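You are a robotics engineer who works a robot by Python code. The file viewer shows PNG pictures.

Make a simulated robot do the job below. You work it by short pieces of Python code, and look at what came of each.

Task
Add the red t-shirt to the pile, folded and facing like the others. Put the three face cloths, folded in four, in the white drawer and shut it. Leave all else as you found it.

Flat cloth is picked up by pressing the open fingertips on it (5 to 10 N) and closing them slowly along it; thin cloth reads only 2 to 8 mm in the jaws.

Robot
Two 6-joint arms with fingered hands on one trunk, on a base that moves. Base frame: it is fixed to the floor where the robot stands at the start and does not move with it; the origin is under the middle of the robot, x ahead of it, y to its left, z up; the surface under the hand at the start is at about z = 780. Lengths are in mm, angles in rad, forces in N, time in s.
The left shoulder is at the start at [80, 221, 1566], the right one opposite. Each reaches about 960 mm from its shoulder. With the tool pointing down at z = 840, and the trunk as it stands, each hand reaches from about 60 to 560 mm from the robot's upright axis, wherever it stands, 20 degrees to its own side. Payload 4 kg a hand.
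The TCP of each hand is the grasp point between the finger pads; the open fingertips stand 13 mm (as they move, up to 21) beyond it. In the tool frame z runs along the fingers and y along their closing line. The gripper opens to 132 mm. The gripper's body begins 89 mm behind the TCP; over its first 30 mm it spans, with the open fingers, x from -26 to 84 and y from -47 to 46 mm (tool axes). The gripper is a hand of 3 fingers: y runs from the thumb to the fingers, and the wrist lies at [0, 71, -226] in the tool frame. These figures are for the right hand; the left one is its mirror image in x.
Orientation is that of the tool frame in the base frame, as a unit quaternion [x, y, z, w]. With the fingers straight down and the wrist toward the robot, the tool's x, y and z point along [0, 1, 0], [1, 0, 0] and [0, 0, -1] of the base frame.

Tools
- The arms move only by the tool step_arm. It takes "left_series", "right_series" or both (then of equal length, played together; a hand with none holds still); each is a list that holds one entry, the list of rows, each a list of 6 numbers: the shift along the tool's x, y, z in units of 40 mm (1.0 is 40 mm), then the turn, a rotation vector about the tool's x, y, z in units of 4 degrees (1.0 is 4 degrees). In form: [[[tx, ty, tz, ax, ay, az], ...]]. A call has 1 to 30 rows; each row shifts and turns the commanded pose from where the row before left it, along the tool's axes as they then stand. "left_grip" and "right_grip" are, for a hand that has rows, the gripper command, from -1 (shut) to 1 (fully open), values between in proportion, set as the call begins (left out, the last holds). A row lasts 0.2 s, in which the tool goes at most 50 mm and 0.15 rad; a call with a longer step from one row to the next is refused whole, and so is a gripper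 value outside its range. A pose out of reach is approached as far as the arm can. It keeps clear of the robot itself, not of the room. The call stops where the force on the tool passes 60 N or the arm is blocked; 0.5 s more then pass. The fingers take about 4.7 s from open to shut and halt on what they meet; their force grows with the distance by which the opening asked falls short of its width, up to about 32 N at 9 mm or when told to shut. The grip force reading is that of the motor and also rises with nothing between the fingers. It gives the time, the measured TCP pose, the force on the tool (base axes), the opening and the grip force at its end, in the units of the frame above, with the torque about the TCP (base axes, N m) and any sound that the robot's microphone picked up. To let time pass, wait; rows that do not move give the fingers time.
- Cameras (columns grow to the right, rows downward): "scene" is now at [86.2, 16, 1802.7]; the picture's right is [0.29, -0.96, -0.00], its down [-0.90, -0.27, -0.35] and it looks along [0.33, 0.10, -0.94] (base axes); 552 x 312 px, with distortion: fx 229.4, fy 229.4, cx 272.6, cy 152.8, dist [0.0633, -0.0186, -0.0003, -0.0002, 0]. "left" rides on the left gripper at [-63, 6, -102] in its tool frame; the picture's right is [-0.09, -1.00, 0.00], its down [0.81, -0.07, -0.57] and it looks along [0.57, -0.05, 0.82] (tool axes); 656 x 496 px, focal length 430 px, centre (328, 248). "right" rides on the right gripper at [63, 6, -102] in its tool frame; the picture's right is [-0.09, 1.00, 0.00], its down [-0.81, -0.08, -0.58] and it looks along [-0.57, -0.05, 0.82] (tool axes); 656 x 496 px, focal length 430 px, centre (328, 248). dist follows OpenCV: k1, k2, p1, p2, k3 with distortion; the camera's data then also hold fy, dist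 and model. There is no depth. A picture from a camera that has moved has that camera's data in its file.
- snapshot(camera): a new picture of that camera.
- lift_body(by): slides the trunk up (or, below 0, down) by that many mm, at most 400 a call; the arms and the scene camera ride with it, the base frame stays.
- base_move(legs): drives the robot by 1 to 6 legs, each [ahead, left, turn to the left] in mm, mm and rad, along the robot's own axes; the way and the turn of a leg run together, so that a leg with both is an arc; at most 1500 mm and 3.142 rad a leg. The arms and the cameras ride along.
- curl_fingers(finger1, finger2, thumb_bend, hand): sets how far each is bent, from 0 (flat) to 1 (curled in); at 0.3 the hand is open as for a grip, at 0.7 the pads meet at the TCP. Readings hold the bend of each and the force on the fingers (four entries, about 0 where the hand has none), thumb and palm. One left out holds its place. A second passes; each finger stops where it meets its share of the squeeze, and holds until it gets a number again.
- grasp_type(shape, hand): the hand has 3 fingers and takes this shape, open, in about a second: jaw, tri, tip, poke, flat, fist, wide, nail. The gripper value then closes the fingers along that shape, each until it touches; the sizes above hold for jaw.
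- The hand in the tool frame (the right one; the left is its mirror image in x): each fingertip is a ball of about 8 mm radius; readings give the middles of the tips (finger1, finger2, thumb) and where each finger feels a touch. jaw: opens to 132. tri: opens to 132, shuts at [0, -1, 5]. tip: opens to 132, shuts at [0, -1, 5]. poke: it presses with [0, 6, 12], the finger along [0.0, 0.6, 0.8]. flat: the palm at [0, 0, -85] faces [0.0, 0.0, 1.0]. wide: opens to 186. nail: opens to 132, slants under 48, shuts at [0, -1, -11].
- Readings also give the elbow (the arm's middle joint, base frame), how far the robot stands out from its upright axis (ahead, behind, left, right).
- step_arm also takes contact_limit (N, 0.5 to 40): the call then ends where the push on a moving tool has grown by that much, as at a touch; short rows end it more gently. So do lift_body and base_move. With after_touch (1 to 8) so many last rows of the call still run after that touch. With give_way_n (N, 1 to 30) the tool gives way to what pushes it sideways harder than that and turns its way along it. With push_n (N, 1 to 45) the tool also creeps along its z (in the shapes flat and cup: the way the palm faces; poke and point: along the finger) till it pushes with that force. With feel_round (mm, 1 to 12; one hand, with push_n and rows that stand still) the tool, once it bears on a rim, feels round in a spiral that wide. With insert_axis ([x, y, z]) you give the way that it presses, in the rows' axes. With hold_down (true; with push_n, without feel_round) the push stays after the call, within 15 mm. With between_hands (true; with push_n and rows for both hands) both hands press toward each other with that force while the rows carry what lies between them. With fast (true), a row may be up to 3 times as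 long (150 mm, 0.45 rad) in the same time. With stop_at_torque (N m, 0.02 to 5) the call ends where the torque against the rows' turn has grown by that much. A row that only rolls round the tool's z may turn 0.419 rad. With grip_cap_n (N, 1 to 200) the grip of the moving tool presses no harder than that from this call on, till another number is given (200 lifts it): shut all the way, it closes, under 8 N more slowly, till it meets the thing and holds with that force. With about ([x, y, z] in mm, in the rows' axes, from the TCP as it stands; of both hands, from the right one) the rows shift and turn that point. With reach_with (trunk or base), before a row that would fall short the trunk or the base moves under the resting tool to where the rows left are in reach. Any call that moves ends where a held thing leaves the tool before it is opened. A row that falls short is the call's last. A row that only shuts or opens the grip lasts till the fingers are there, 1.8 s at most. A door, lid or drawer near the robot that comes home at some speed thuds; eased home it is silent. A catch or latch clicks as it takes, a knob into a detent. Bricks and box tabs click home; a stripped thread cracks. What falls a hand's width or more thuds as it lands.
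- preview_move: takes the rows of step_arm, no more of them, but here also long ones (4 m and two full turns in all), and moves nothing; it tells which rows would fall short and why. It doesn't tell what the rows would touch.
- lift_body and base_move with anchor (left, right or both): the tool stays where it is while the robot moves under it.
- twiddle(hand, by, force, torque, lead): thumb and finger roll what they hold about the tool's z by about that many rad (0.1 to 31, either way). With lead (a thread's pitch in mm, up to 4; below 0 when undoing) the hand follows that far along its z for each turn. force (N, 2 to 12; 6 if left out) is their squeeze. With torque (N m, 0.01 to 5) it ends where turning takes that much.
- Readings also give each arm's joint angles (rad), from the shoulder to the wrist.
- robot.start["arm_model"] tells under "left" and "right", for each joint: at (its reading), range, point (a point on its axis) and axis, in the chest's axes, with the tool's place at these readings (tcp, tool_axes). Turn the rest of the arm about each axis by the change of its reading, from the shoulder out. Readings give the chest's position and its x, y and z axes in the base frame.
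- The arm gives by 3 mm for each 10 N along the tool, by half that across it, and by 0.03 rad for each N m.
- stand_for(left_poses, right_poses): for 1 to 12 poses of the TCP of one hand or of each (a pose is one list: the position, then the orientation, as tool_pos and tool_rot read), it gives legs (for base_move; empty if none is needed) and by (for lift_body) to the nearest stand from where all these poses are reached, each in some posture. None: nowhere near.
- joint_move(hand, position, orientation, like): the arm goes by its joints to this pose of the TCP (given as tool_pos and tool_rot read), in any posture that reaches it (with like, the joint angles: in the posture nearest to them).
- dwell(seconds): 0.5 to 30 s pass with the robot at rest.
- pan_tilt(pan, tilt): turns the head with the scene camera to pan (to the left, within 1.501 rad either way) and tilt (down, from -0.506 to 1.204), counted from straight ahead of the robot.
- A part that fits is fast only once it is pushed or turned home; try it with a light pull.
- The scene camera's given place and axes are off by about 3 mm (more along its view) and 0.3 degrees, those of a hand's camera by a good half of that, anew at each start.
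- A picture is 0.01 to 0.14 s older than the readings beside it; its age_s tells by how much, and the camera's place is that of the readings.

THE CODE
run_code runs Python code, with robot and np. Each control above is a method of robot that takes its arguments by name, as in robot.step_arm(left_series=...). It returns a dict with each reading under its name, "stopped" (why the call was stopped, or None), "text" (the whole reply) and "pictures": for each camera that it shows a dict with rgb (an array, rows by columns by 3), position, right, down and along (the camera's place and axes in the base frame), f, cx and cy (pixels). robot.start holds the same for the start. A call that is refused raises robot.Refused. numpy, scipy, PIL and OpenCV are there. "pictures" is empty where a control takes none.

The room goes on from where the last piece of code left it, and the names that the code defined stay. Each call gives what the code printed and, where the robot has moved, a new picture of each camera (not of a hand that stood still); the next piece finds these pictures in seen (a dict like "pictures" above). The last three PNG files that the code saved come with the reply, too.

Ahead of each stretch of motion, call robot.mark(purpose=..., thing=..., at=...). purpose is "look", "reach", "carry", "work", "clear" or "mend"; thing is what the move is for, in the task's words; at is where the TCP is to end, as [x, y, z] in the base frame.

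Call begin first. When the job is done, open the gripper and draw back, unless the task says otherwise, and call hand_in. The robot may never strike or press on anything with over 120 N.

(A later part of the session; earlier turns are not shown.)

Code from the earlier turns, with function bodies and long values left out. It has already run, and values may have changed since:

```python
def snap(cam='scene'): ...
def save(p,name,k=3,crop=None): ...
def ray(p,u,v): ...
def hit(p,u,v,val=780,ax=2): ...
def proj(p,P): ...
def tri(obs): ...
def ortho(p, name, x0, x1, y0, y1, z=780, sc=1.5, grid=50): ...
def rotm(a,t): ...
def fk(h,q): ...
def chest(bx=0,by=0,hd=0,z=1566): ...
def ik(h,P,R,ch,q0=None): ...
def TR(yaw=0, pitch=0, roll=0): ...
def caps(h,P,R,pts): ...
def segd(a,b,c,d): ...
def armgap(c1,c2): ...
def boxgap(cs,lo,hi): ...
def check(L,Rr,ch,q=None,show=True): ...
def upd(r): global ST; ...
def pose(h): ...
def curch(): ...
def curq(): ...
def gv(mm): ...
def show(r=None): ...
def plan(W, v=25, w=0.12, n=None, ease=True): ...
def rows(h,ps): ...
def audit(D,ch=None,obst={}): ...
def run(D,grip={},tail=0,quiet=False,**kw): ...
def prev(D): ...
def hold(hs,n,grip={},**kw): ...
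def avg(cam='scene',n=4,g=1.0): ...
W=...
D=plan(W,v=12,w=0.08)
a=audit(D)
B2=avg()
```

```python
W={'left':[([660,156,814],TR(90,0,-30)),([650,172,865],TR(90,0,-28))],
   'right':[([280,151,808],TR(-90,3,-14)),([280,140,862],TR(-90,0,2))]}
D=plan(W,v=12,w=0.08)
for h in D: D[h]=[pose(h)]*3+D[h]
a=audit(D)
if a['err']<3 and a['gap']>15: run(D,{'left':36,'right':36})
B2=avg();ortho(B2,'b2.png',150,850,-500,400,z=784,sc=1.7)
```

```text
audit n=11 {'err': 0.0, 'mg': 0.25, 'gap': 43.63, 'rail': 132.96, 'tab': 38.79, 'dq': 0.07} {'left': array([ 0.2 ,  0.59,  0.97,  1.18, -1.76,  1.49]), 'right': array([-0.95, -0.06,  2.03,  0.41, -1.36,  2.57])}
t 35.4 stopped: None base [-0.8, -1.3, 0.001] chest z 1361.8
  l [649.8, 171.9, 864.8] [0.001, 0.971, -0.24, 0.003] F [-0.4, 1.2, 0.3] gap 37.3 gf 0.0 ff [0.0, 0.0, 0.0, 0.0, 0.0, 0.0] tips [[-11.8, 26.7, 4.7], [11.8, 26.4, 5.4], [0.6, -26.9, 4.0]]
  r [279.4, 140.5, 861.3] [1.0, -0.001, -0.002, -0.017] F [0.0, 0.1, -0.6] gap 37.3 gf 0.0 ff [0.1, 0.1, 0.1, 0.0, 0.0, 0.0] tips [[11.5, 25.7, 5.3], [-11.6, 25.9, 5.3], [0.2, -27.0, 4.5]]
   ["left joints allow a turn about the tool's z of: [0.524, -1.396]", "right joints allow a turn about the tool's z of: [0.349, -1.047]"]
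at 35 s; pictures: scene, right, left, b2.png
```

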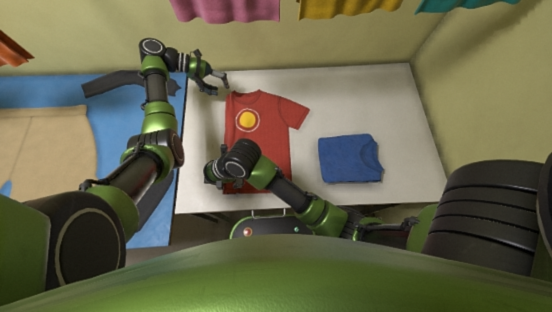

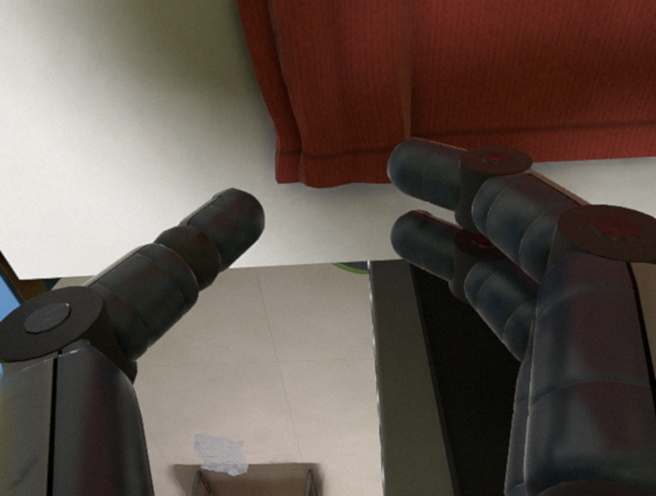

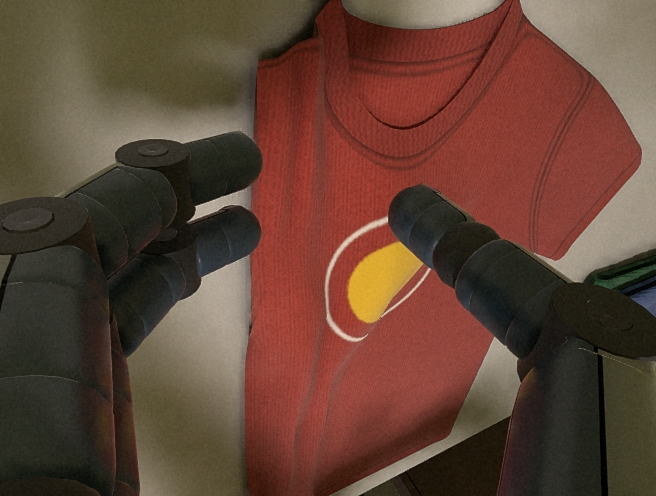

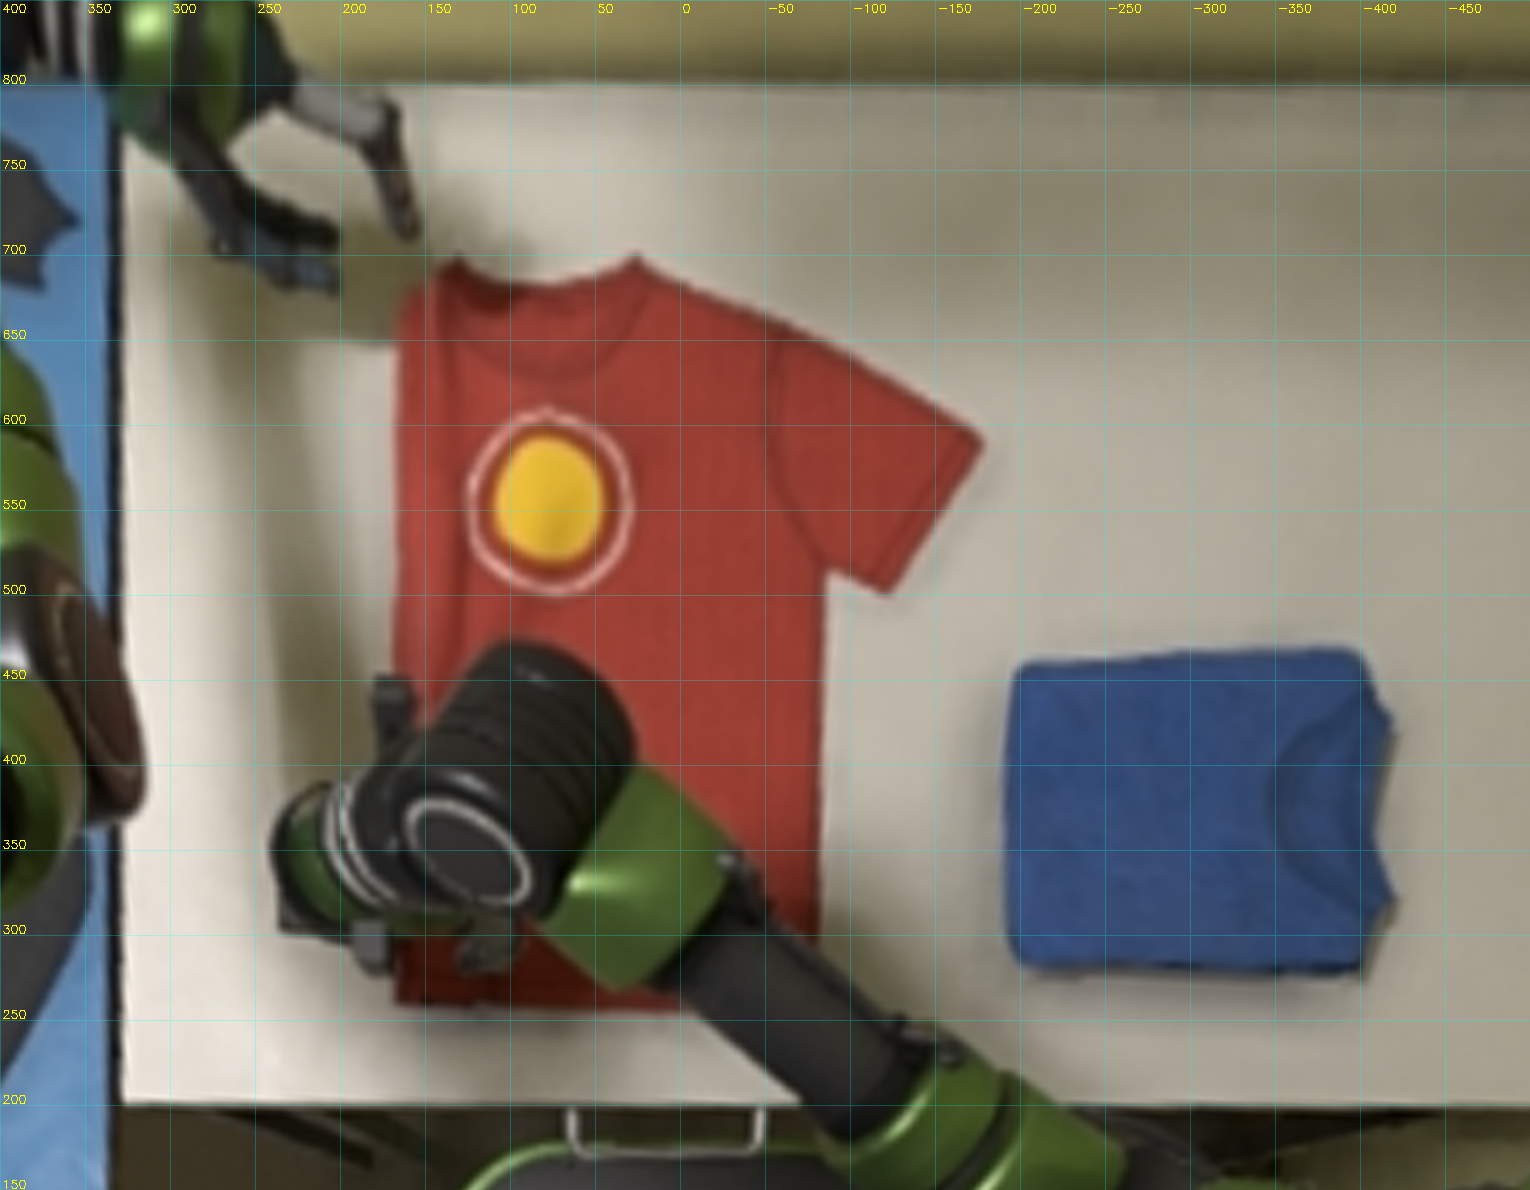

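```python
robot.mark(purpose='reach',thing='red t-shirt, right fold line',at=[653,-8,800])
W={'left':[([590,180,865],TR(90,0,-20)),([440,130,860],TR(90,0,-8)),([283,1,830],TR(90))],
   'right':[([350,10,862],TR(-90,0,4)),([530,-40,855],TR(-90,0,3)),([653,-8,830],TR(-90))]}
D=plan(W,v=35,w=0.1);a=audit(D)
if a['err']<3 and a['gap']>15: run(D,{'left':48,'right':48})
BL=avg('left',2,1.4);BR=avg('right',2,1.4)
ortho(BR,'br.png',450,740,-180,200,z=784,sc=3)
ortho(BL,'bl.png',180,380,-120,200,z=784,sc=3)
```

```text
audit n=18 {'err': 0.0, 'mg': 0.15, 'gap': 51.26, 'rail': 75.13, 'tab': 68.0, 'dq': 0.14} {'left': array([-0.64, -0.33,  2.19,  0.55, -1.42,  2.25]), 'right': array([-0.24,  0.61,  1.  ,  0.68, -1.45,  1.79])}
t 39.6 stopped: None base [-0.8, -1.3, 0.001] chest z 1361.8
  l [283.1, -0.4, 831.7] [-0.001, 1.0, -0.001, 0.001] F [0.3, 0.5, 0.2] gap 48.4 gf 0.3 ff [0.0, 0.1, 0.0, 0.0, 0.1, 0.1] tips [[-12.3, 32.1, 5.1], [11.5, 31.5, 5.3], [0.0, -32.5, 4.6]]
  r [653.2, -8.4, 830.7] [1.0, 0.001, 0.002, -0.001] F [-0.4, -0.2, 0.1] gap 48.4 gf 0.0 ff [0.0, 0.0, 0.0, 0.1, 0.0, 0.0] tips [[12.6, 32.1, 5.1], [-11.6, 32.2, 5.2], [0.0, -33.1, 4.0]]
   ["left joints allow a turn about the tool's z of: [0.873, -0.524]", "right joints allow a turn about the tool's z of: [1.047, -0.873]"]
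at 40 s; pictures: scene, right, left, br.png, bl.png
```

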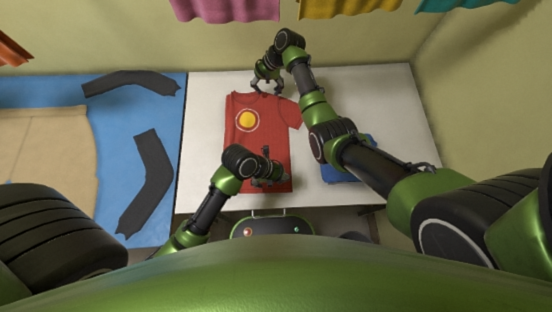

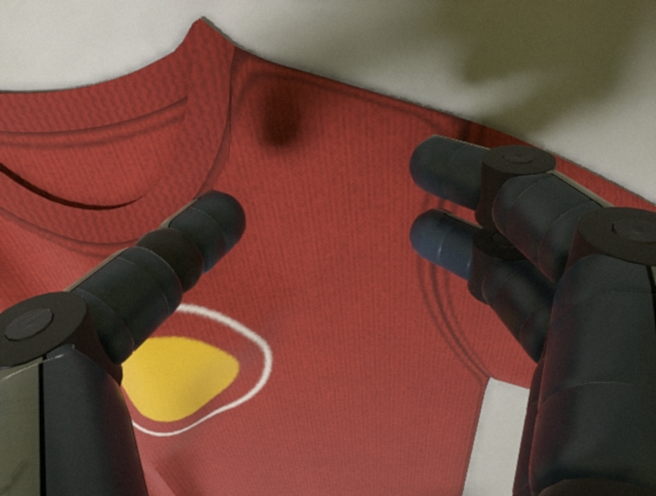

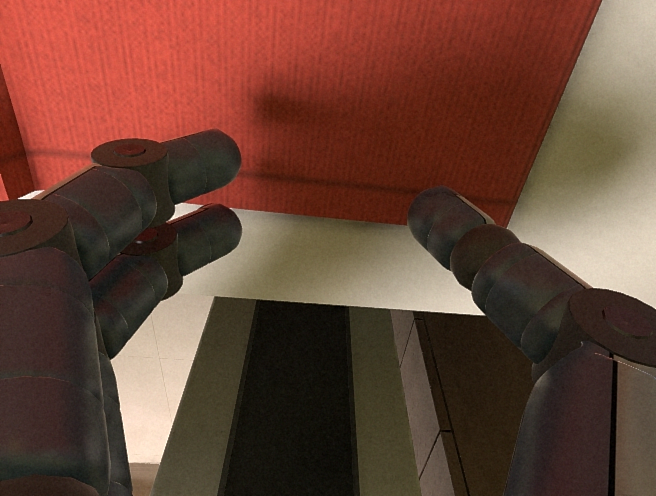

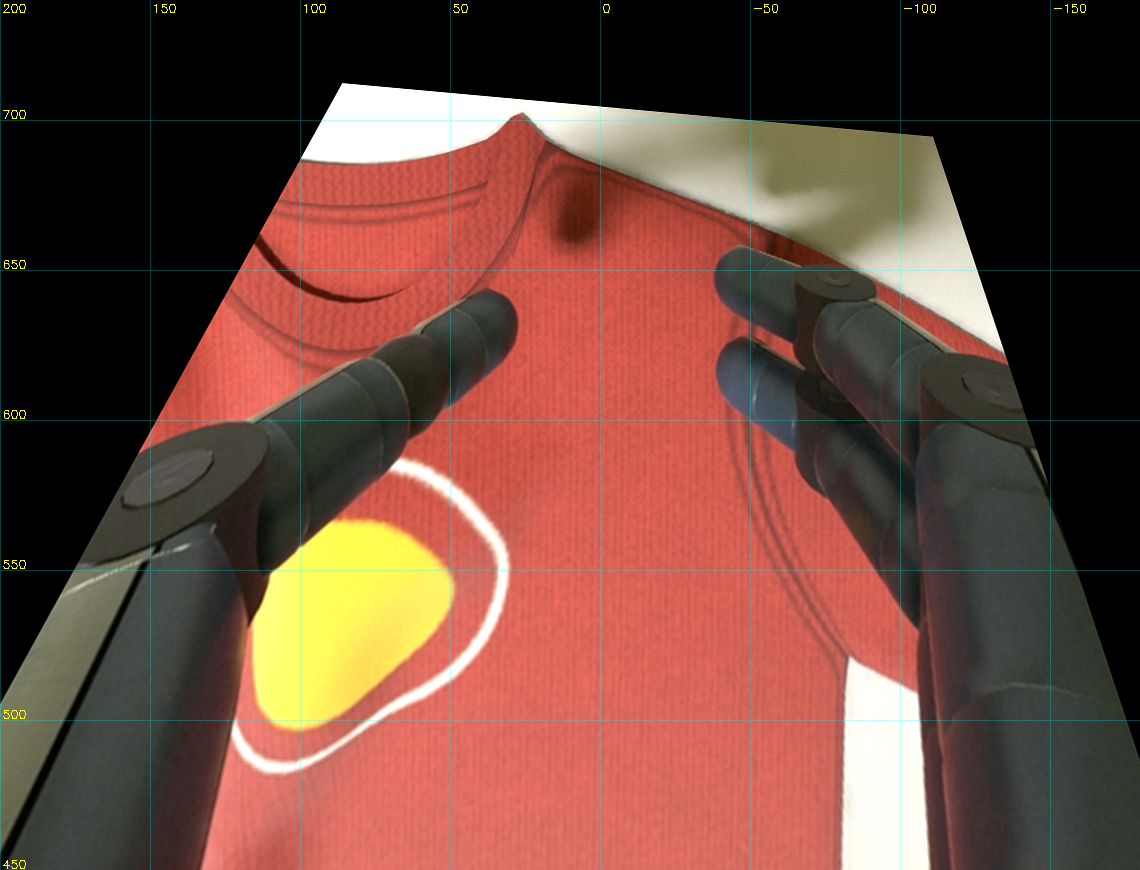

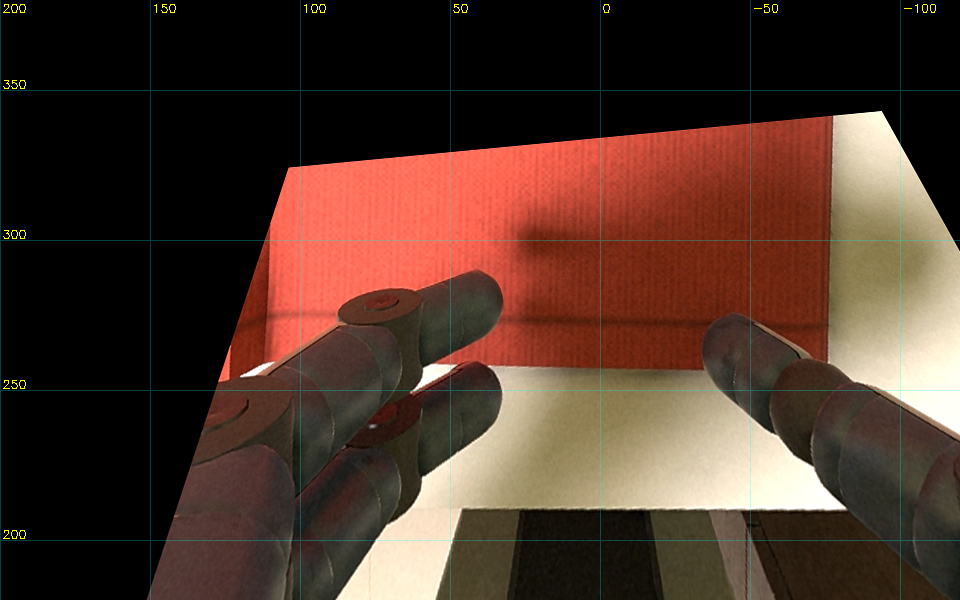

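```python
D=plan({'left':[([283,1,798],TR(90))],'right':[([650,-8,798],TR(-90))]},v=12)
run(D,quiet=True)
hold(['left','right'],4,push_n=7,quiet=True)
def shift_rows(hs,vec,n,pre=1,post=2):
    D={}
    for h in hs:
        p,R=pose(h);v=np.array(vec[h] if isinstance(vec,dict) else vec,float)
        D[h]=[(p,R)]*pre+[(p+v*(i+1)/n,R) for i in range(n)]+[(p+v,R)]*post
    return D
run(shift_rows(['left','right'],[0,20,0],9,0,2),{'left':0,'right':0},push_n=7)
```

```text
t 45.1 stopped: None base [-0.8, -1.3, 0.001] chest z 1361.7
  l [283.8, 20.1, 795.7] [-0.002, 1.0, -0.002, -0.003] F [0.5, -0.1, 5.1] gap 0.0 gf 31.8 ff [0.0, 0.0, 0.1, 0.0, 0.0, 0.0] tips [[-12.1, 9.3, 5.4], [12.0, 8.1, 5.1], [0.3, -5.8, 3.7]]
  r [650.4, 11.9, 795.2] [1.0, 0.001, -0.002, -0.001] F [-0.3, -1.3, 5.9] gap 1.6 gf 31.9 ff [0.0, 0.0, 0.0, 0.1, 0.0, 0.1] tips [[12.1, 6.9, 5.5], [-11.7, 7.1, 4.8], [0.1, -10.0, 3.2]]
   ["left joints allow a turn about the tool's z of: [0.873, -0.698]", "right joints allow a turn about the tool's z of: [1.047, -0.524]"]
at 45 s; pictures: scene, right, left
```

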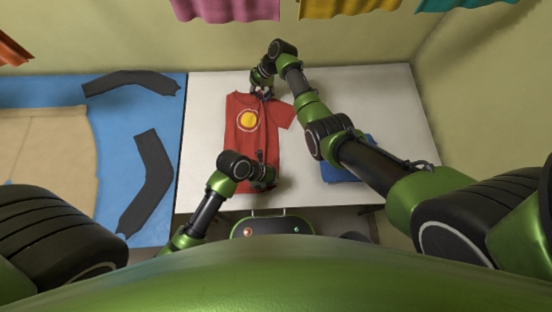

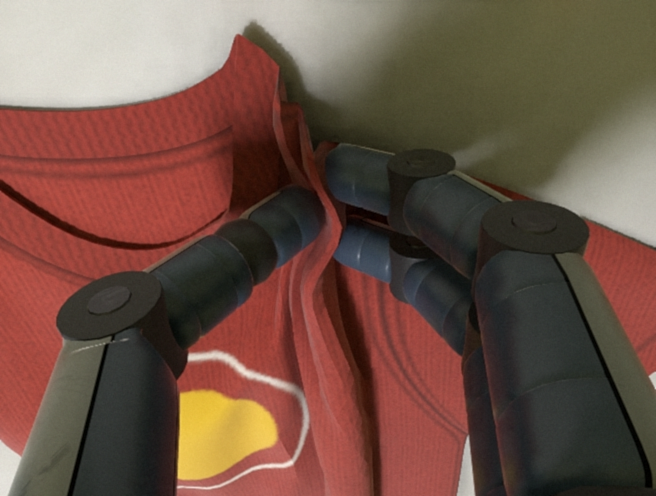

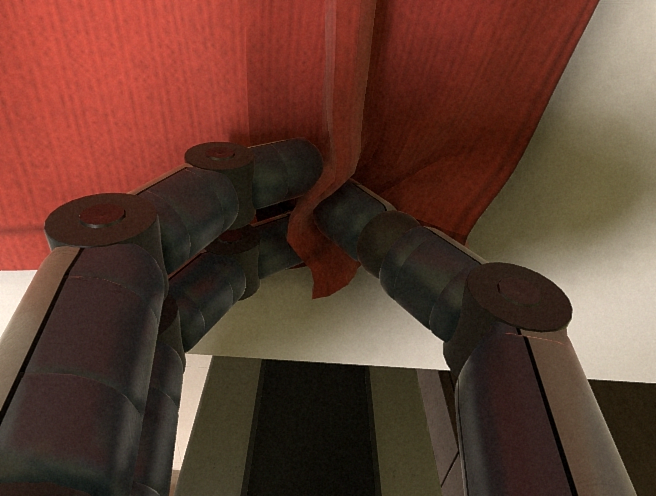

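```python
robot.mark(purpose='work',thing='red t-shirt: fold right side under',at=[652,118,922])
W={'right':[([651,20,815],TR(-90,0,2)),([652,42,855],TR(-90,0,12)),([653,78,900],TR(-90,0,25)),([653,118,922],TR(-90,0,35))],
   'left':[([283,26,815],TR(90,0,0)),([282,46,855],TR(90,2,2)),([281,80,900],TR(90,5,4)),([281,118,922],TR(90,8,6))]}
D=plan(W,v=13,w=0.08);a=audit(D)
if a['err']<3 and a['gap']>15: run(D)
```

```text
audit n=16 {'err': 1.17, 'mg': 0.0, 'gap': 106.79, 'rail': 74.6, 'tab': 37.14, 'dq': 0.05} {'left': array([-0.32, -0.46,  2.57,  0.53, -1.76,  2.03]), 'right': array([-0.26,  0.62,  1.02,  1.28, -1.34,  1.71])}
t 49.4 stopped: None base [-0.8, -1.3, 0.001] chest z 1361.8
  l [281.3, 114.3, 916.8] [0.006, 0.997, 0.051, 0.065] F [1.5, 0.1, -0.5] gap 0.0 gf 31.9 ff [0.0, 0.0, 0.0, 0.0, 0.1, 0.0] tips [[-12.1, 9.3, 5.4], [12.0, 8.1, 5.1], [0.3, -5.8, 3.7]]
  r [652.6, 118.1, 918.3] [0.954, -0.001, 0.002, -0.298] F [-0.1, 0.0, -3.1] gap 1.3 gf 32.2 ff [0.0, 0.0, 0.0, 0.0, 0.0, 0.0] tips [[11.5, 6.0, 4.4], [-11.7, 7.1, 4.8], [0.0, -8.4, 2.6]]
   ['left hand out of reach, approached as far as the arm can: row 16 (row 16: joint 3 at its end (1 is at the shoulder); short by 6.0 mm and 0.0 rad)', "left joints allow a turn about the tool's z of: [0.349, 0.0]", "right joints allow a turn about the tool's z of: [1.047, -5.061]"]
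at 50 s; pictures: scene, right, left
```

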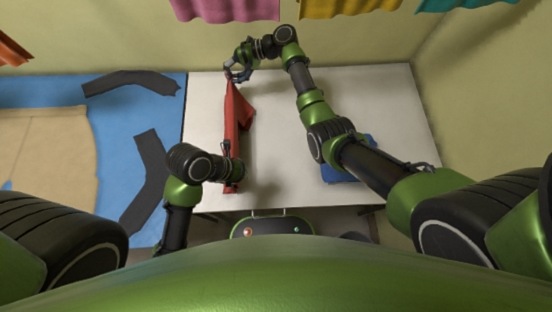

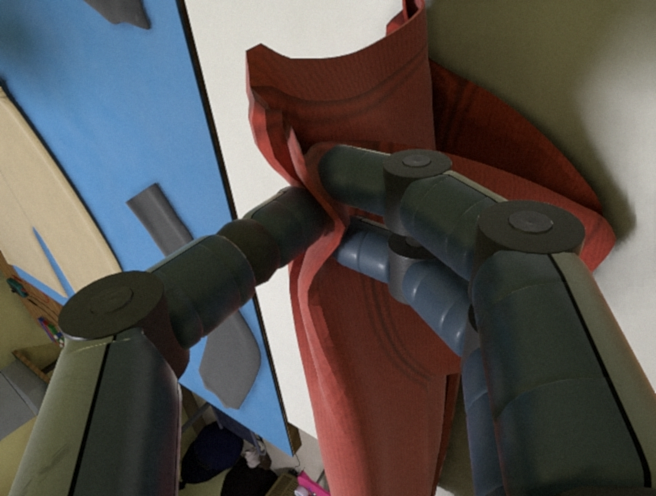

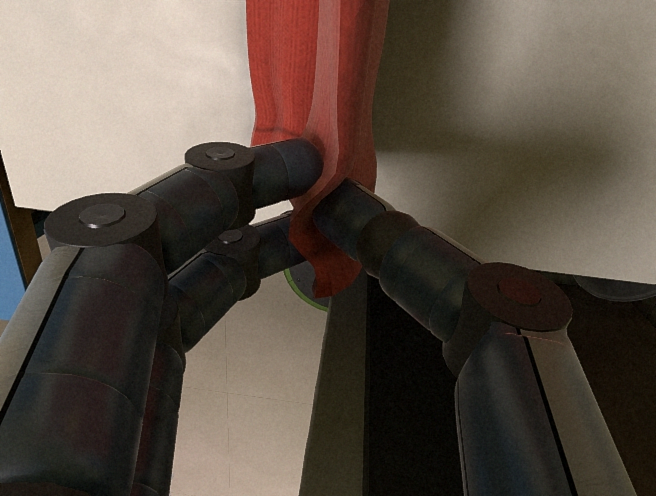

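```python
B3=avg();save(B3,'b3.png',9,(180,50,320,210))
ortho(B3,'b3o.png',200,760,-100,300,z=790,sc=2.2)
BR=avg('right',2,1.4);save(BR,'br.png',2)
for uv in [(615,240),(590,272),(432,60),(530,110)]: print(hit(BR,*uv,790).round(),hit(BR,*uv,810).round())
```

```text
[591.  49. 790.] [603.  49. 810.]
[569.  54. 790.] [583.  54. 810.]
[667. 144. 790.] [671. 135. 810.]
[647.  96. 790.] [654.  92. 810.]
at 50 s; pictures: b3.png, b3o.png, br.png
```

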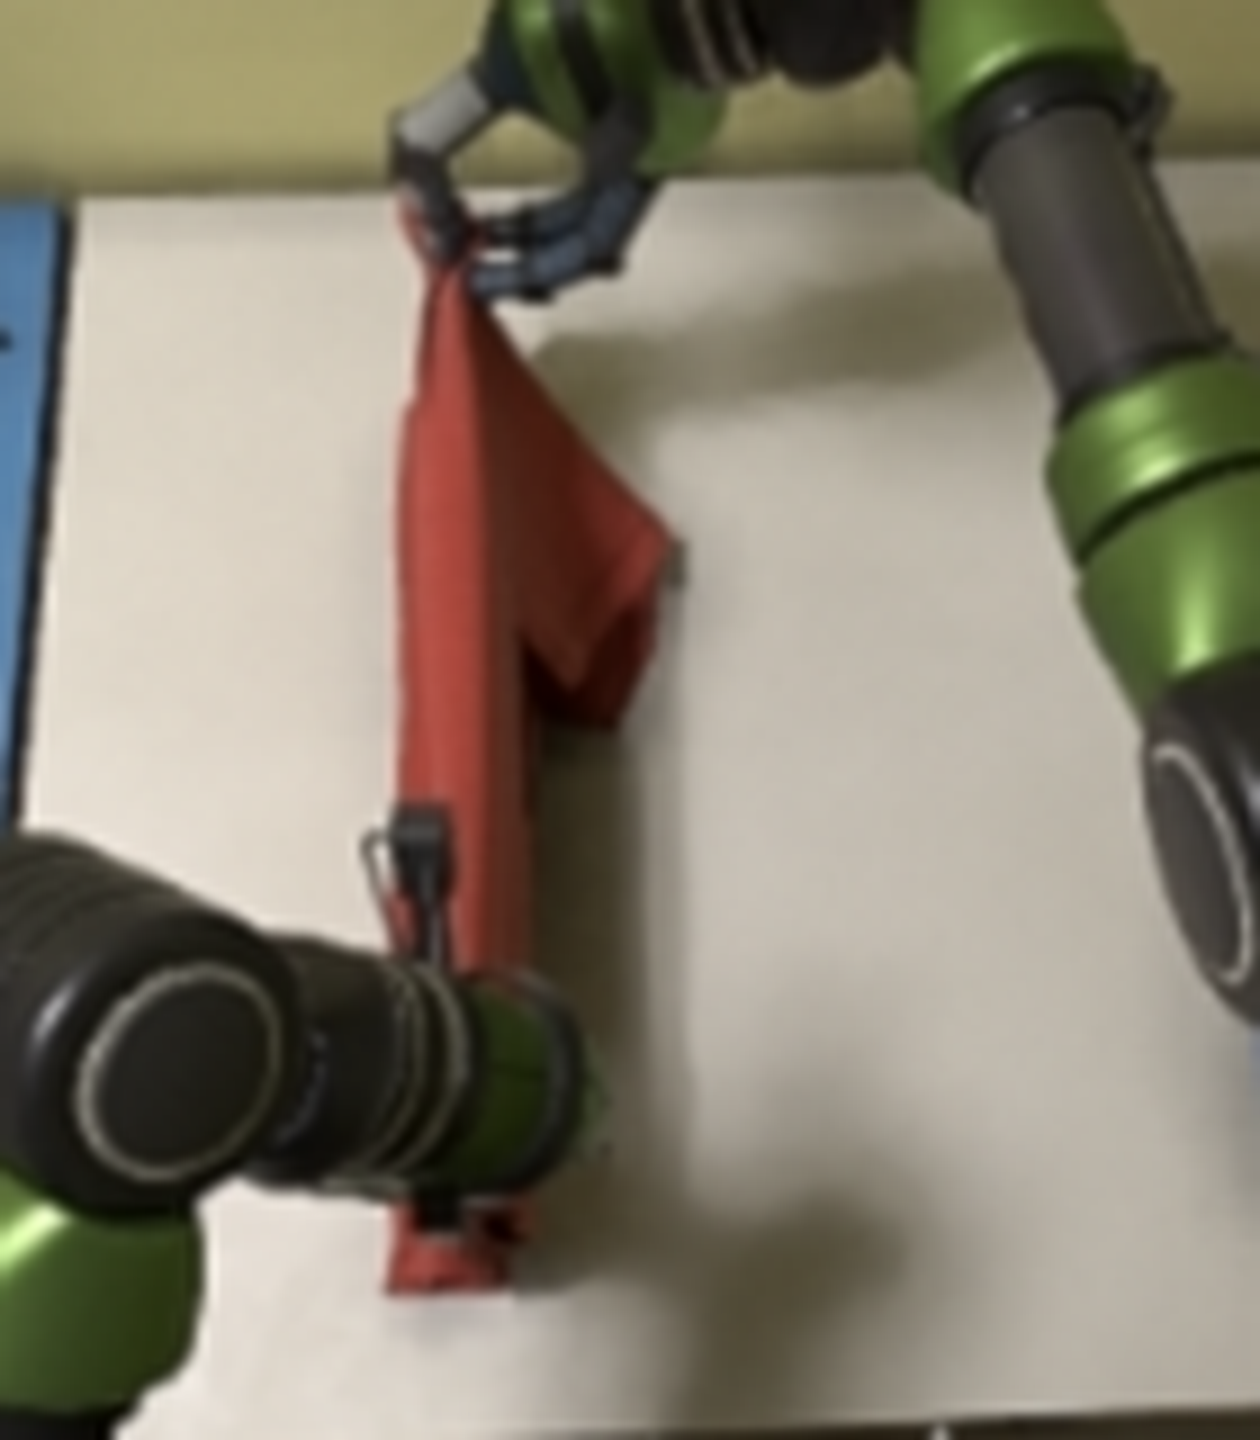

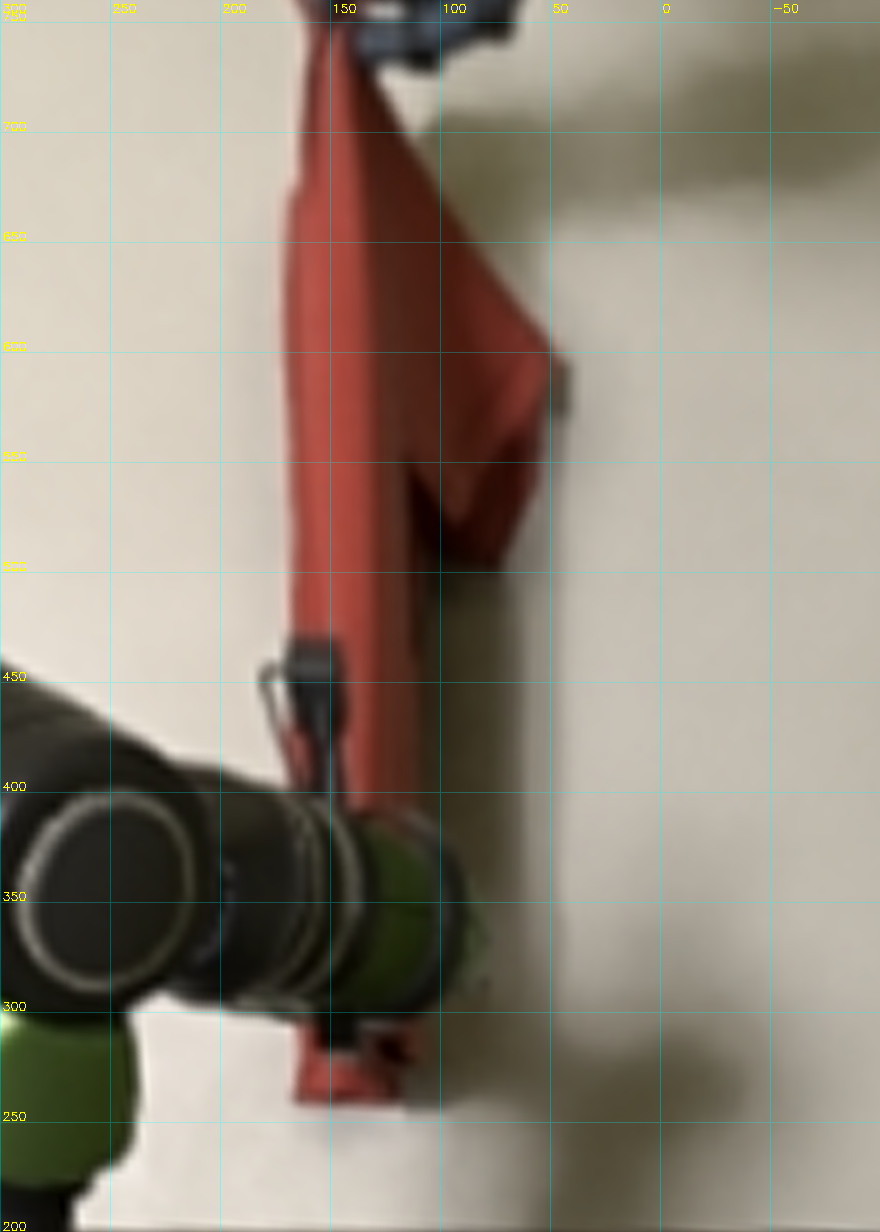

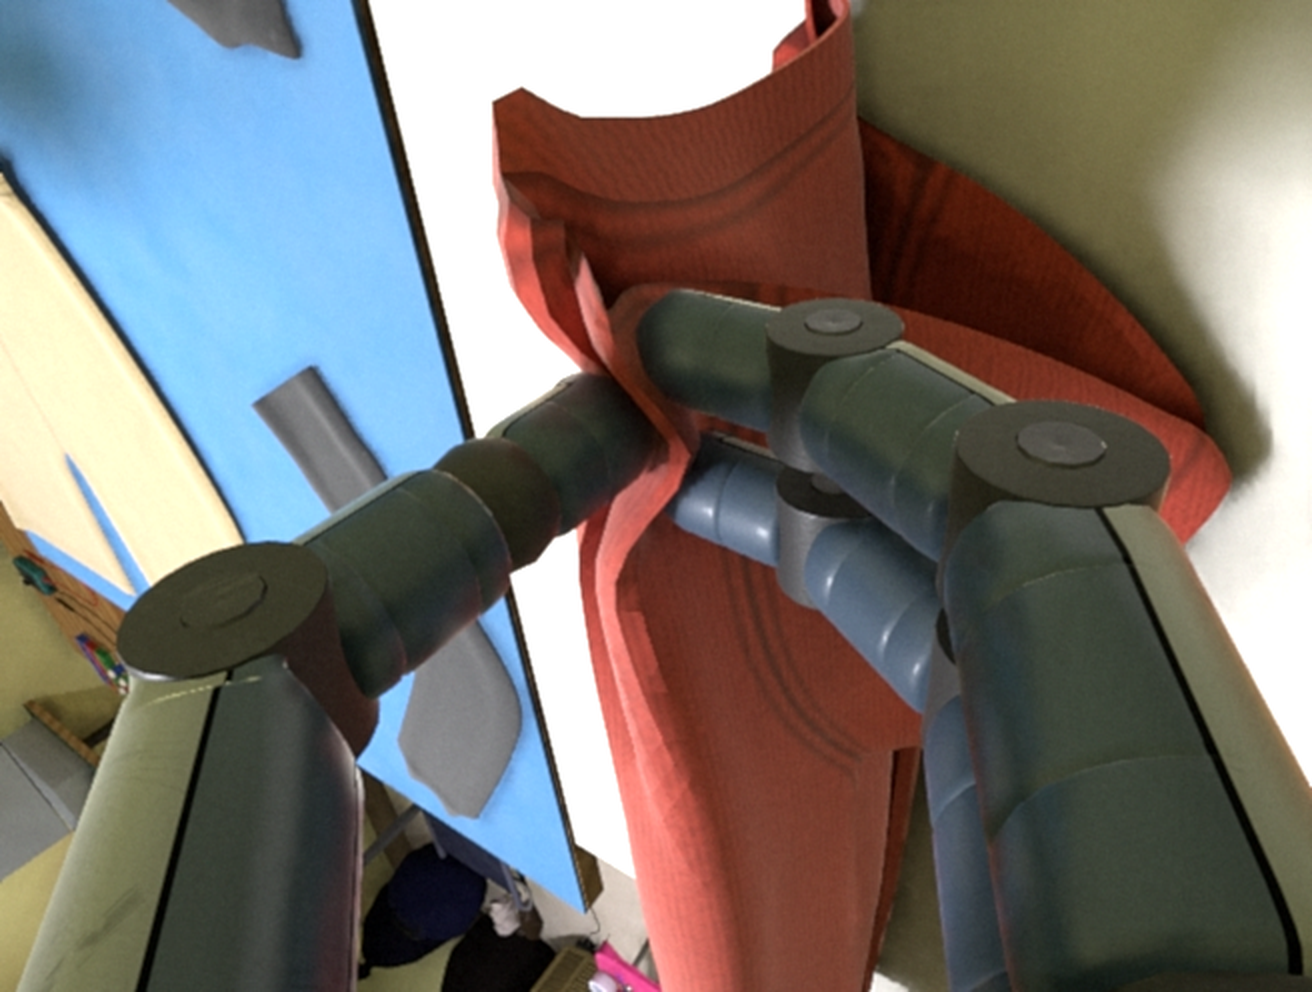

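```python
robot.mark(purpose='work',thing='red t-shirt: lay right side under',at=[652,4,809])
W={'right':[([653,108,895],TR(-90,0,35)),([653,62,850],TR(-90,0,33)),([653,3,809],TR(-90,0,30))],
   'left':[([281,108,893],TR(90,7,10)),([281,64,846],TR(90,5,18)),([281,10,804],TR(90,3,24))]}
D=plan(W,v=12,w=0.08);a=audit(D)
if a['err']<3 and a['gap']>15: run(D)
```

```text
audit n=16 {'err': 0.0, 'mg': 0.02, 'gap': 80.61, 'rail': 84.87, 'tab': 36.74, 'dq': 0.05} {'left': array([-0.9 , -0.2 ,  2.03,  0.14, -1.59,  2.46]), 'right': array([-0.09,  0.62,  0.73,  1.25, -1.42,  1.39])}
t 53.2 stopped: None base [-0.8, -1.3, 0.001] chest z 1361.8
  l [281.4, 10.1, 803.9] [0.007, 0.977, 0.21, 0.029] F [2.3, 0.5, -0.2] gap 0.0 gf 31.7 ff [0.0, 0.0, 0.0, 0.1, 0.0, 0.1] tips [[-12.1, 9.3, 5.4], [12.0, 8.1, 5.1], [0.2, -4.2, 4.3]]
  r [652.7, 2.9, 809.1] [0.965, 0.0, -0.001, -0.26] F [-0.3, 1.1, -1.7] gap 1.4 gf 31.2 ff [0.0, 0.0, 0.0, 0.1, 0.0, 0.0] tips [[11.5, 6.0, 4.4], [-11.7, 7.1, 4.8], [0.0, -8.2, 2.8]]
   ["left joints allow a turn about the tool's z of: [0.698, -0.524]", "right joints allow a turn about the tool's z of: [1.222, -0.349]"]
at 53 s; pictures: scene, right, left
```

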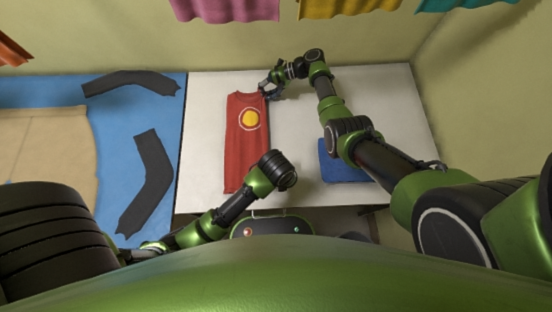

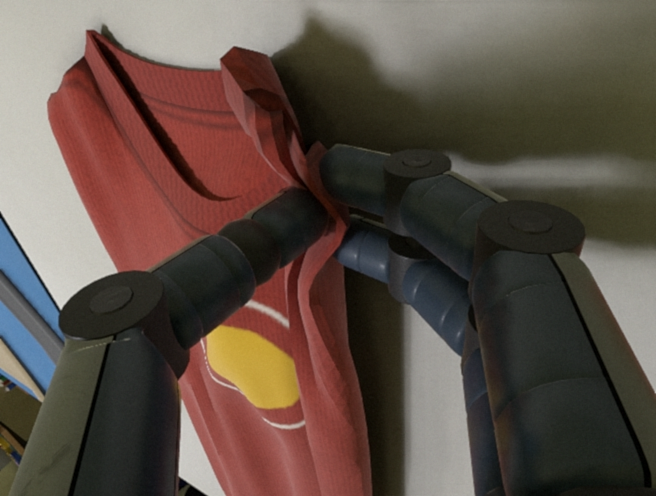

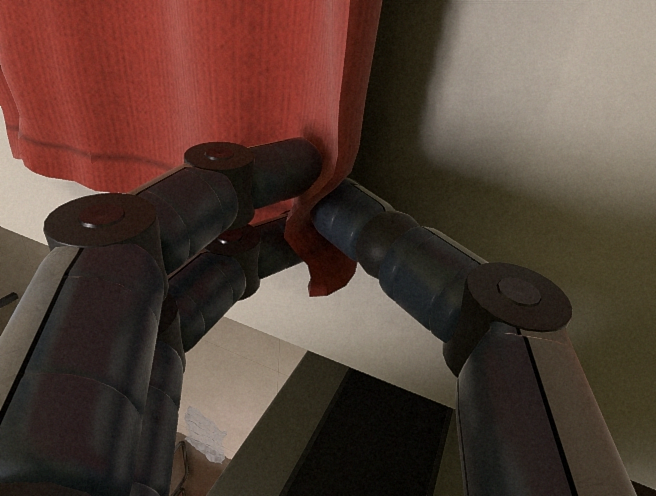

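```python
robot.mark(purpose='clear',thing='red t-shirt',at=[640,-25,870])
W={'right':[([653,-4,814],TR(-90,0,30)),([635,-25,870],TR(-90,0,24))],
   'left':[([281,4,809],TR(90,3,24)),([290,-5,870],TR(90,0,14))]}
D=plan(W,v=12,w=0.08)
for h in D: D[h]=[pose(h)]*3+D[h]
a=audit(D)
if a['err']<3 and a['gap']>15: run(D,{'left':40,'right':40})
B4=avg();ortho(B4,'b4.png',200,760,-480,300,z=790,sc=2)
```

```text
audit n=11 {'err': 0.0, 'mg': 0.31, 'gap': 60.33, 'rail': 101.91, 'tab': 36.5, 'dq': 0.08} {'left': array([-0.79, -0.16,  2.2 ,  0.32, -1.7 ,  2.45]), 'right': array([-0.07,  0.5 ,  1.17,  1.11, -1.55,  1.69])}
t 56.8 stopped: None base [-0.8, -1.3, 0.001] chest z 1361.7
  l [289.7, -5.4, 869.9] [-0.001, 0.992, 0.123, 0.0] F [0.3, 0.0, -0.2] gap 40.5 gf 0.1 ff [0.1, 0.0, 0.1, 0.0, 0.0, 0.0] tips [[-11.8, 28.5, 5.0], [11.8, 27.7, 5.1], [0.2, -30.5, 4.6]]
  r [634.6, -24.9, 869.2] [0.978, -0.001, -0.001, -0.209] F [1.2, 0.0, -1.7] gap 41.2 gf 0.0 ff [0.1, 0.0, 0.0, 0.0, 0.1, 0.0] tips [[12.5, 28.2, 5.5], [-12.4, 28.3, 5.3], [-0.2, -28.9, 3.8]]
   ["left joints allow a turn about the tool's z of: [0.524, -0.524]", "right joints allow a turn about the tool's z of: [1.047, -0.873]"]
at 57 s; pictures: scene, right, left, b4.png
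```

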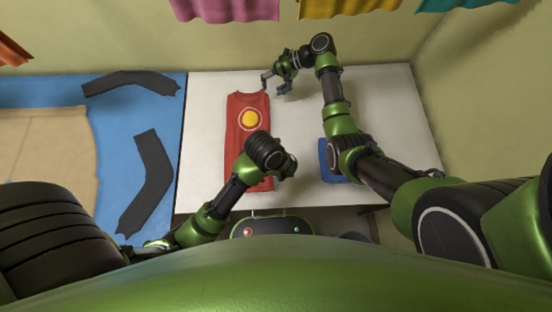

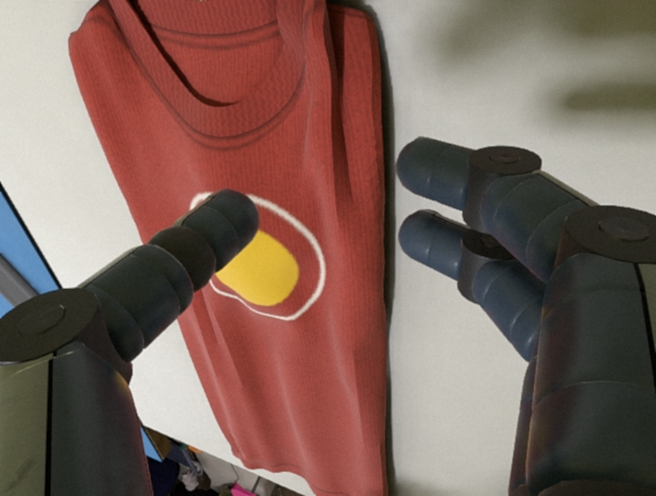

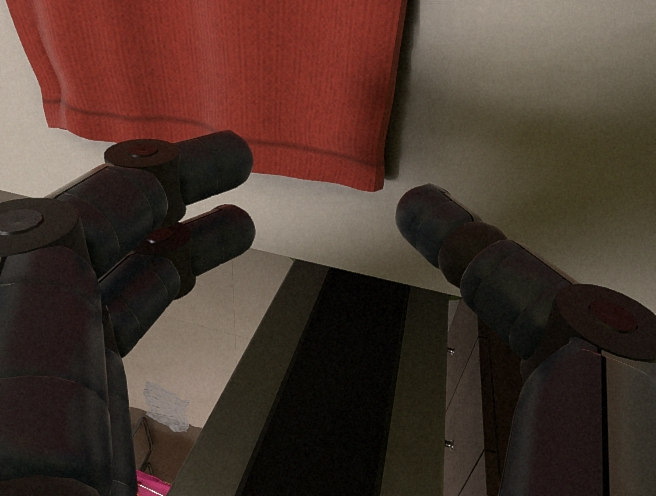

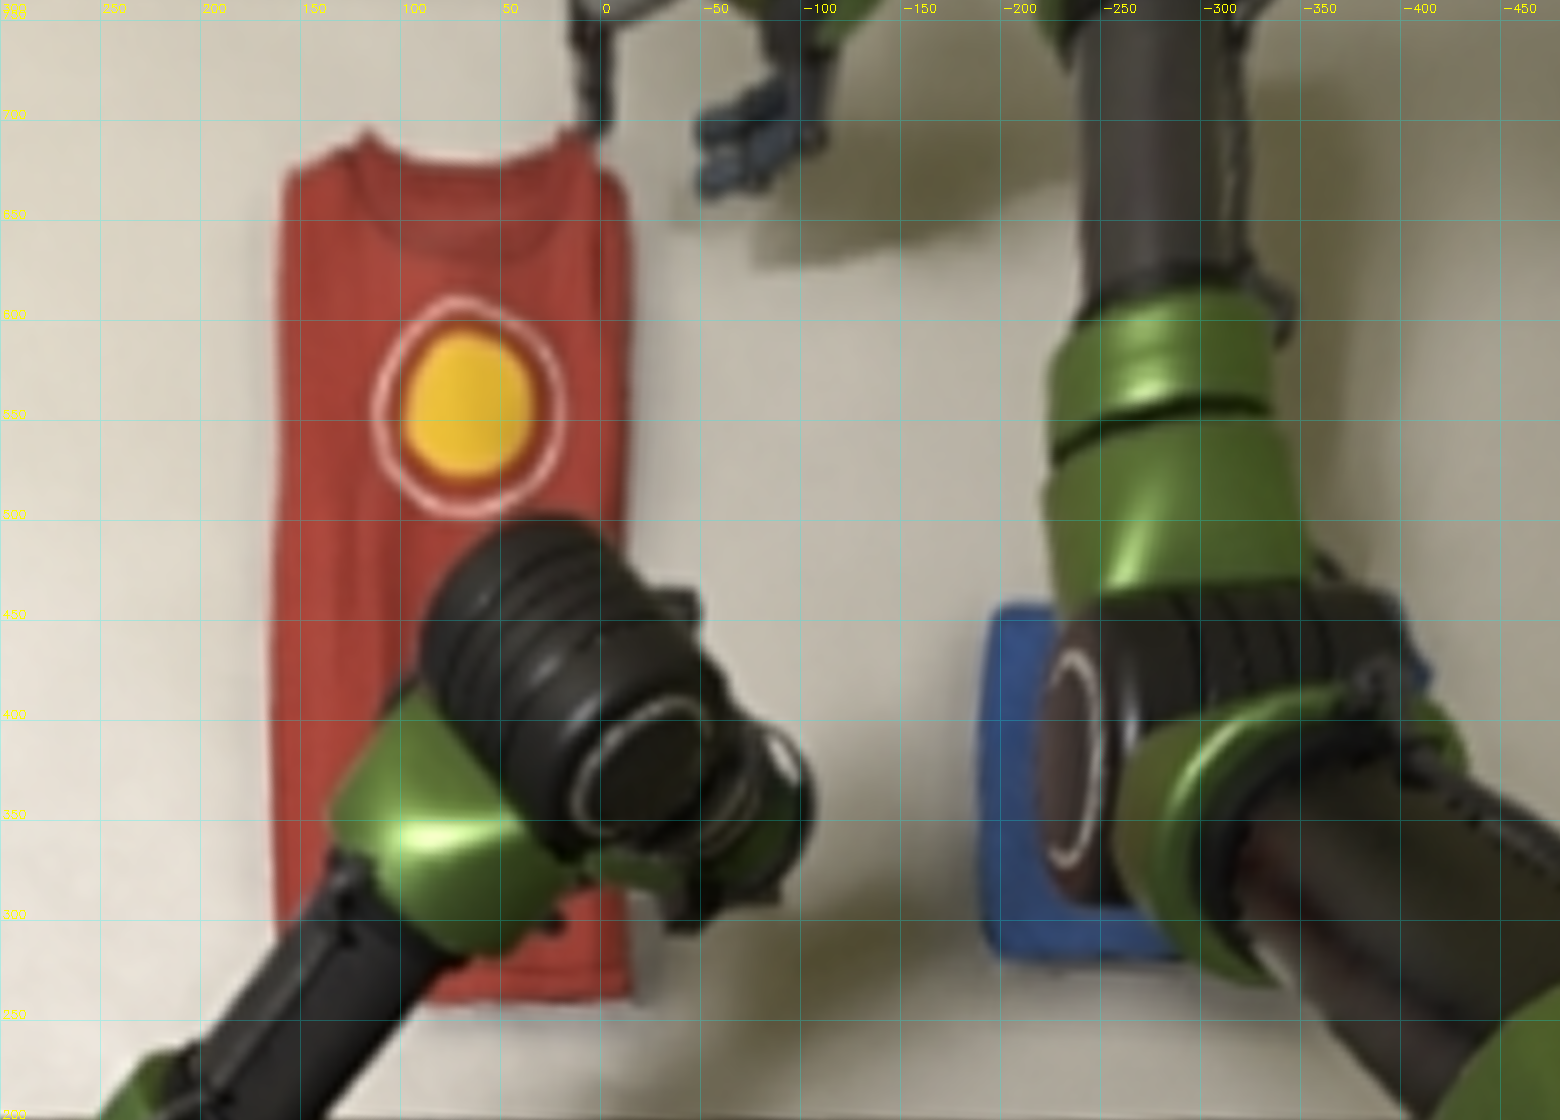

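```python
def pair(c,yaw,z,sep=123,tilt=0,dyl=0,dyr=0):
    # strip axis direction yaw (0: collar to +x); tilt>0: fingers lean toward the collar direction
    a=np.radians(yaw);u=np.array([np.cos(a),np.sin(a),0]);n=np.array([-np.sin(a),np.cos(a),0])
    T=rotm(n,-np.radians(tilt));c=np.array([c[0],c[1],z],float)
    return (c+n*sep/2,T@TR(180+yaw+dyl)),(c-n*sep/2,T@TR(yaw+dyr))
for by,z in((0,1362),(0,1480),(-80,1480)):
    print('---',by,z)
    ch=chest(0,by,0,z);q={'left':np.array([-.2,.2,1.6,.1,-1,2.9]),'right':np.array([-.4,.4,1.2,.3,-1.9,.5])}
    for c,yaw,zz,tl,d in(((476,73),0,798,0,-15),((400,30),-30,1030,0,0),((364,-400),-90,1030,0,0),((364,-200),-90,830,20,0)):
        q=check(*pair(c,yaw,zz,tilt=tl,dyl=d),ch,q)
robot.mark(purpose='look',thing='room to the right, white drawer')
upd(robot.pan_tilt(pan=-1.45,tilt=0.8))
A5=avg();save(A5,'a5.png')
```

```text
--- 0 1362
l [476. 134. 798.] q [-0.17 -0.12  1.91  0.11 -1.09  3.  ] err 10 mg 0.00 elb [ 72. 222. 985.] wr [ 409.  163. 1023.] rail 180 tab 36
r [476.  12. 798.] q [-0.48  0.28  1.35  0.37 -2.01  0.65] err 61 mg 0.00 elb [ 205. -155. 1013.] wr [510.   4. 996.] rail 159 tab 36
   gap -5
l [ 431.   83. 1030.] q [-0.34  0.12  2.42  0.13 -1.85  3.  ] err 7 mg 0.00 elb [157. 194. 994.] wr [ 369.  120. 1255.] rail 79 tab 154
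r [ 369.  -23. 1030.] q [-0.45 -0.07  2.41  0.86 -2.01  1.66] err 115 mg 0.00 elb [  90. -216.  986.] wr [ 335.  -98. 1196.] rail 139 tab 168
   gap -5
l [ 426. -400. 1030.] q [-1.01  0.91  1.05  0.36 -1.36  2.61] err 0 mg 0.39 elb [ 250.  -49. 1161.] wr [ 425. -329. 1256.] rail 72 tab 268
r [ 302. -400. 1030.] q [ 0.74 -0.32  2.57  0.67 -2.01  1.35] err 138 mg 0.00 elb [  19. -165.  995.] wr [ 234. -361. 1178.] rail 178 tab 216
   gap -5
l [ 426. -200.  830.] q [-0.68  0.17  1.57  0.86 -1.1   2.1 ] err 0 mg 0.90 elb [158. 159. 999.] wr [ 425.  -56. 1018.] rail 173 tab 64
r [ 302. -200.  830.] q [-0.14 -0.41  2.27  0.36 -1.8   1.81] err 0 mg 0.21 elb [ -32. -237. 1003.] wr [ 303. -189. 1066.] rail 236 tab 64
   gap -5
--- 0 1480
l [476. 134. 798.] q [-0.19 -0.1   1.55  0.1  -0.75  3.  ] err 5 mg 0.00 elb [  80.  221. 1103.] wr [ 409.  159. 1023.] rail 180 tab 36
r [476.  12. 798.] q [-0.46  0.48  0.77  0.31 -1.88  0.46] err 0 mg 0.12 elb [ 266. -128. 1166.] wr [ 547.   12. 1024.] rail 111 tab 36
   gap -5
l [ 431.   83. 1030.] q [-0.34 -0.11  2.24  0.12 -1.45  2.99] err 0 mg 0.02 elb [  79.  222. 1103.] wr [ 370.  119. 1256.] rail 79 tab 268
r [ 369.  -23. 1030.] q [-0.48 -0.1   2.16  0.71 -2.01  1.43] err 69 mg 0.00 elb [  80. -221. 1103.] wr [ 364.  -74. 1229.] rail 138 tab 268
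   gap -5
l [ 426. -400. 1030.] q [-1.01  0.84  0.82  0.4  -1.09  2.5 ] err 0 mg 0.50 elb [ 243.  -38. 1260.] wr [ 425. -329. 1256.] rail 72 tab 268
r [ 302. -400. 1030.] q [ 0.74 -0.34  2.35  0.57 -2.01  1.17] err 90 mg 0.00 elb [  14. -160. 1114.] wr [ 254. -381. 1224.] rail 178 tab 268
   gap -5
l [ 426. -200.  830.] q [-0.68  0.21  1.17  1.05 -0.89  1.75] err 0 mg 1.12 elb [ 170.  149. 1121.] wr [ 425.  -56. 1018.] rail 173 tab 64
r [ 302. -200.  830.] q [-0.14 -0.41  1.93  0.35 -1.48  1.69] err 0 mg 0.53 elb [ -34. -237. 1121.] wr [ 303. -189. 1066.] rail 236 tab 64
   gap -5
--- -80 1480
l [476. 134. 798.] q [ 0.04 -0.12  1.57  0.27 -0.79  2.72] err 0 mg 0.28 elb [  73.  141. 1103.] wr [ 408.  153. 1024.] rail 180 tab 36
r [476.  12. 798.] q [-0.59  0.78  0.21  0.37 -1.6   0.49] err 2 mg 0.18 elb [ 323. -138. 1242.] wr [ 544.   10. 1025.] rail 82 tab 36
   gap -5
l [ 431.   83. 1030.] q [-0.08 -0.15  2.29  0.28 -1.49  2.77] err 0 mg 0.23 elb [  62.  142. 1104.] wr [ 370.  119. 1256.] rail 79 tab 268
r [ 369.  -23. 1030.] q [-0.61  1.08  0.03  0.66 -2.01  1.16] err 154 mg 0.00 elb [ 366. -102. 1336.] wr [ 605.   63. 1151.] rail -40 tab 268
   gap -21
l [ 426. -400. 1030.] q [-0.94  0.61  1.25  0.41 -1.29  2.51] err 0 mg 0.49 elb [ 225.  -56. 1194.] wr [ 425. -329. 1256.] rail 72 tab 268
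r [ 302. -400. 1030.] q [ 0.56  0.88  0.03  0.59 -2.01  1.16] err 246 mg 0.00 elb [ 346. -468. 1272.] wr [ 557. -601. 1035.] rail 59 tab 205
   gap -16
l [ 426. -200.  830.] q [-0.52  0.07  1.34  1.06 -1.04  1.7 ] err 0 mg 0.96 elb [ 137.  108. 1109.] wr [ 425.  -56. 1018.] rail 173 tab 64
r [ 302. -200.  830.] q [-0.48  0.68  0.03  0.31 -1.2   2.  ] err 170 mg 0.00 elb [ 315. -177. 1213.] wr [489. -87. 930.] rail 148 tab 64
   gap -74
at 59 s; pictures: scene, a5.png
```

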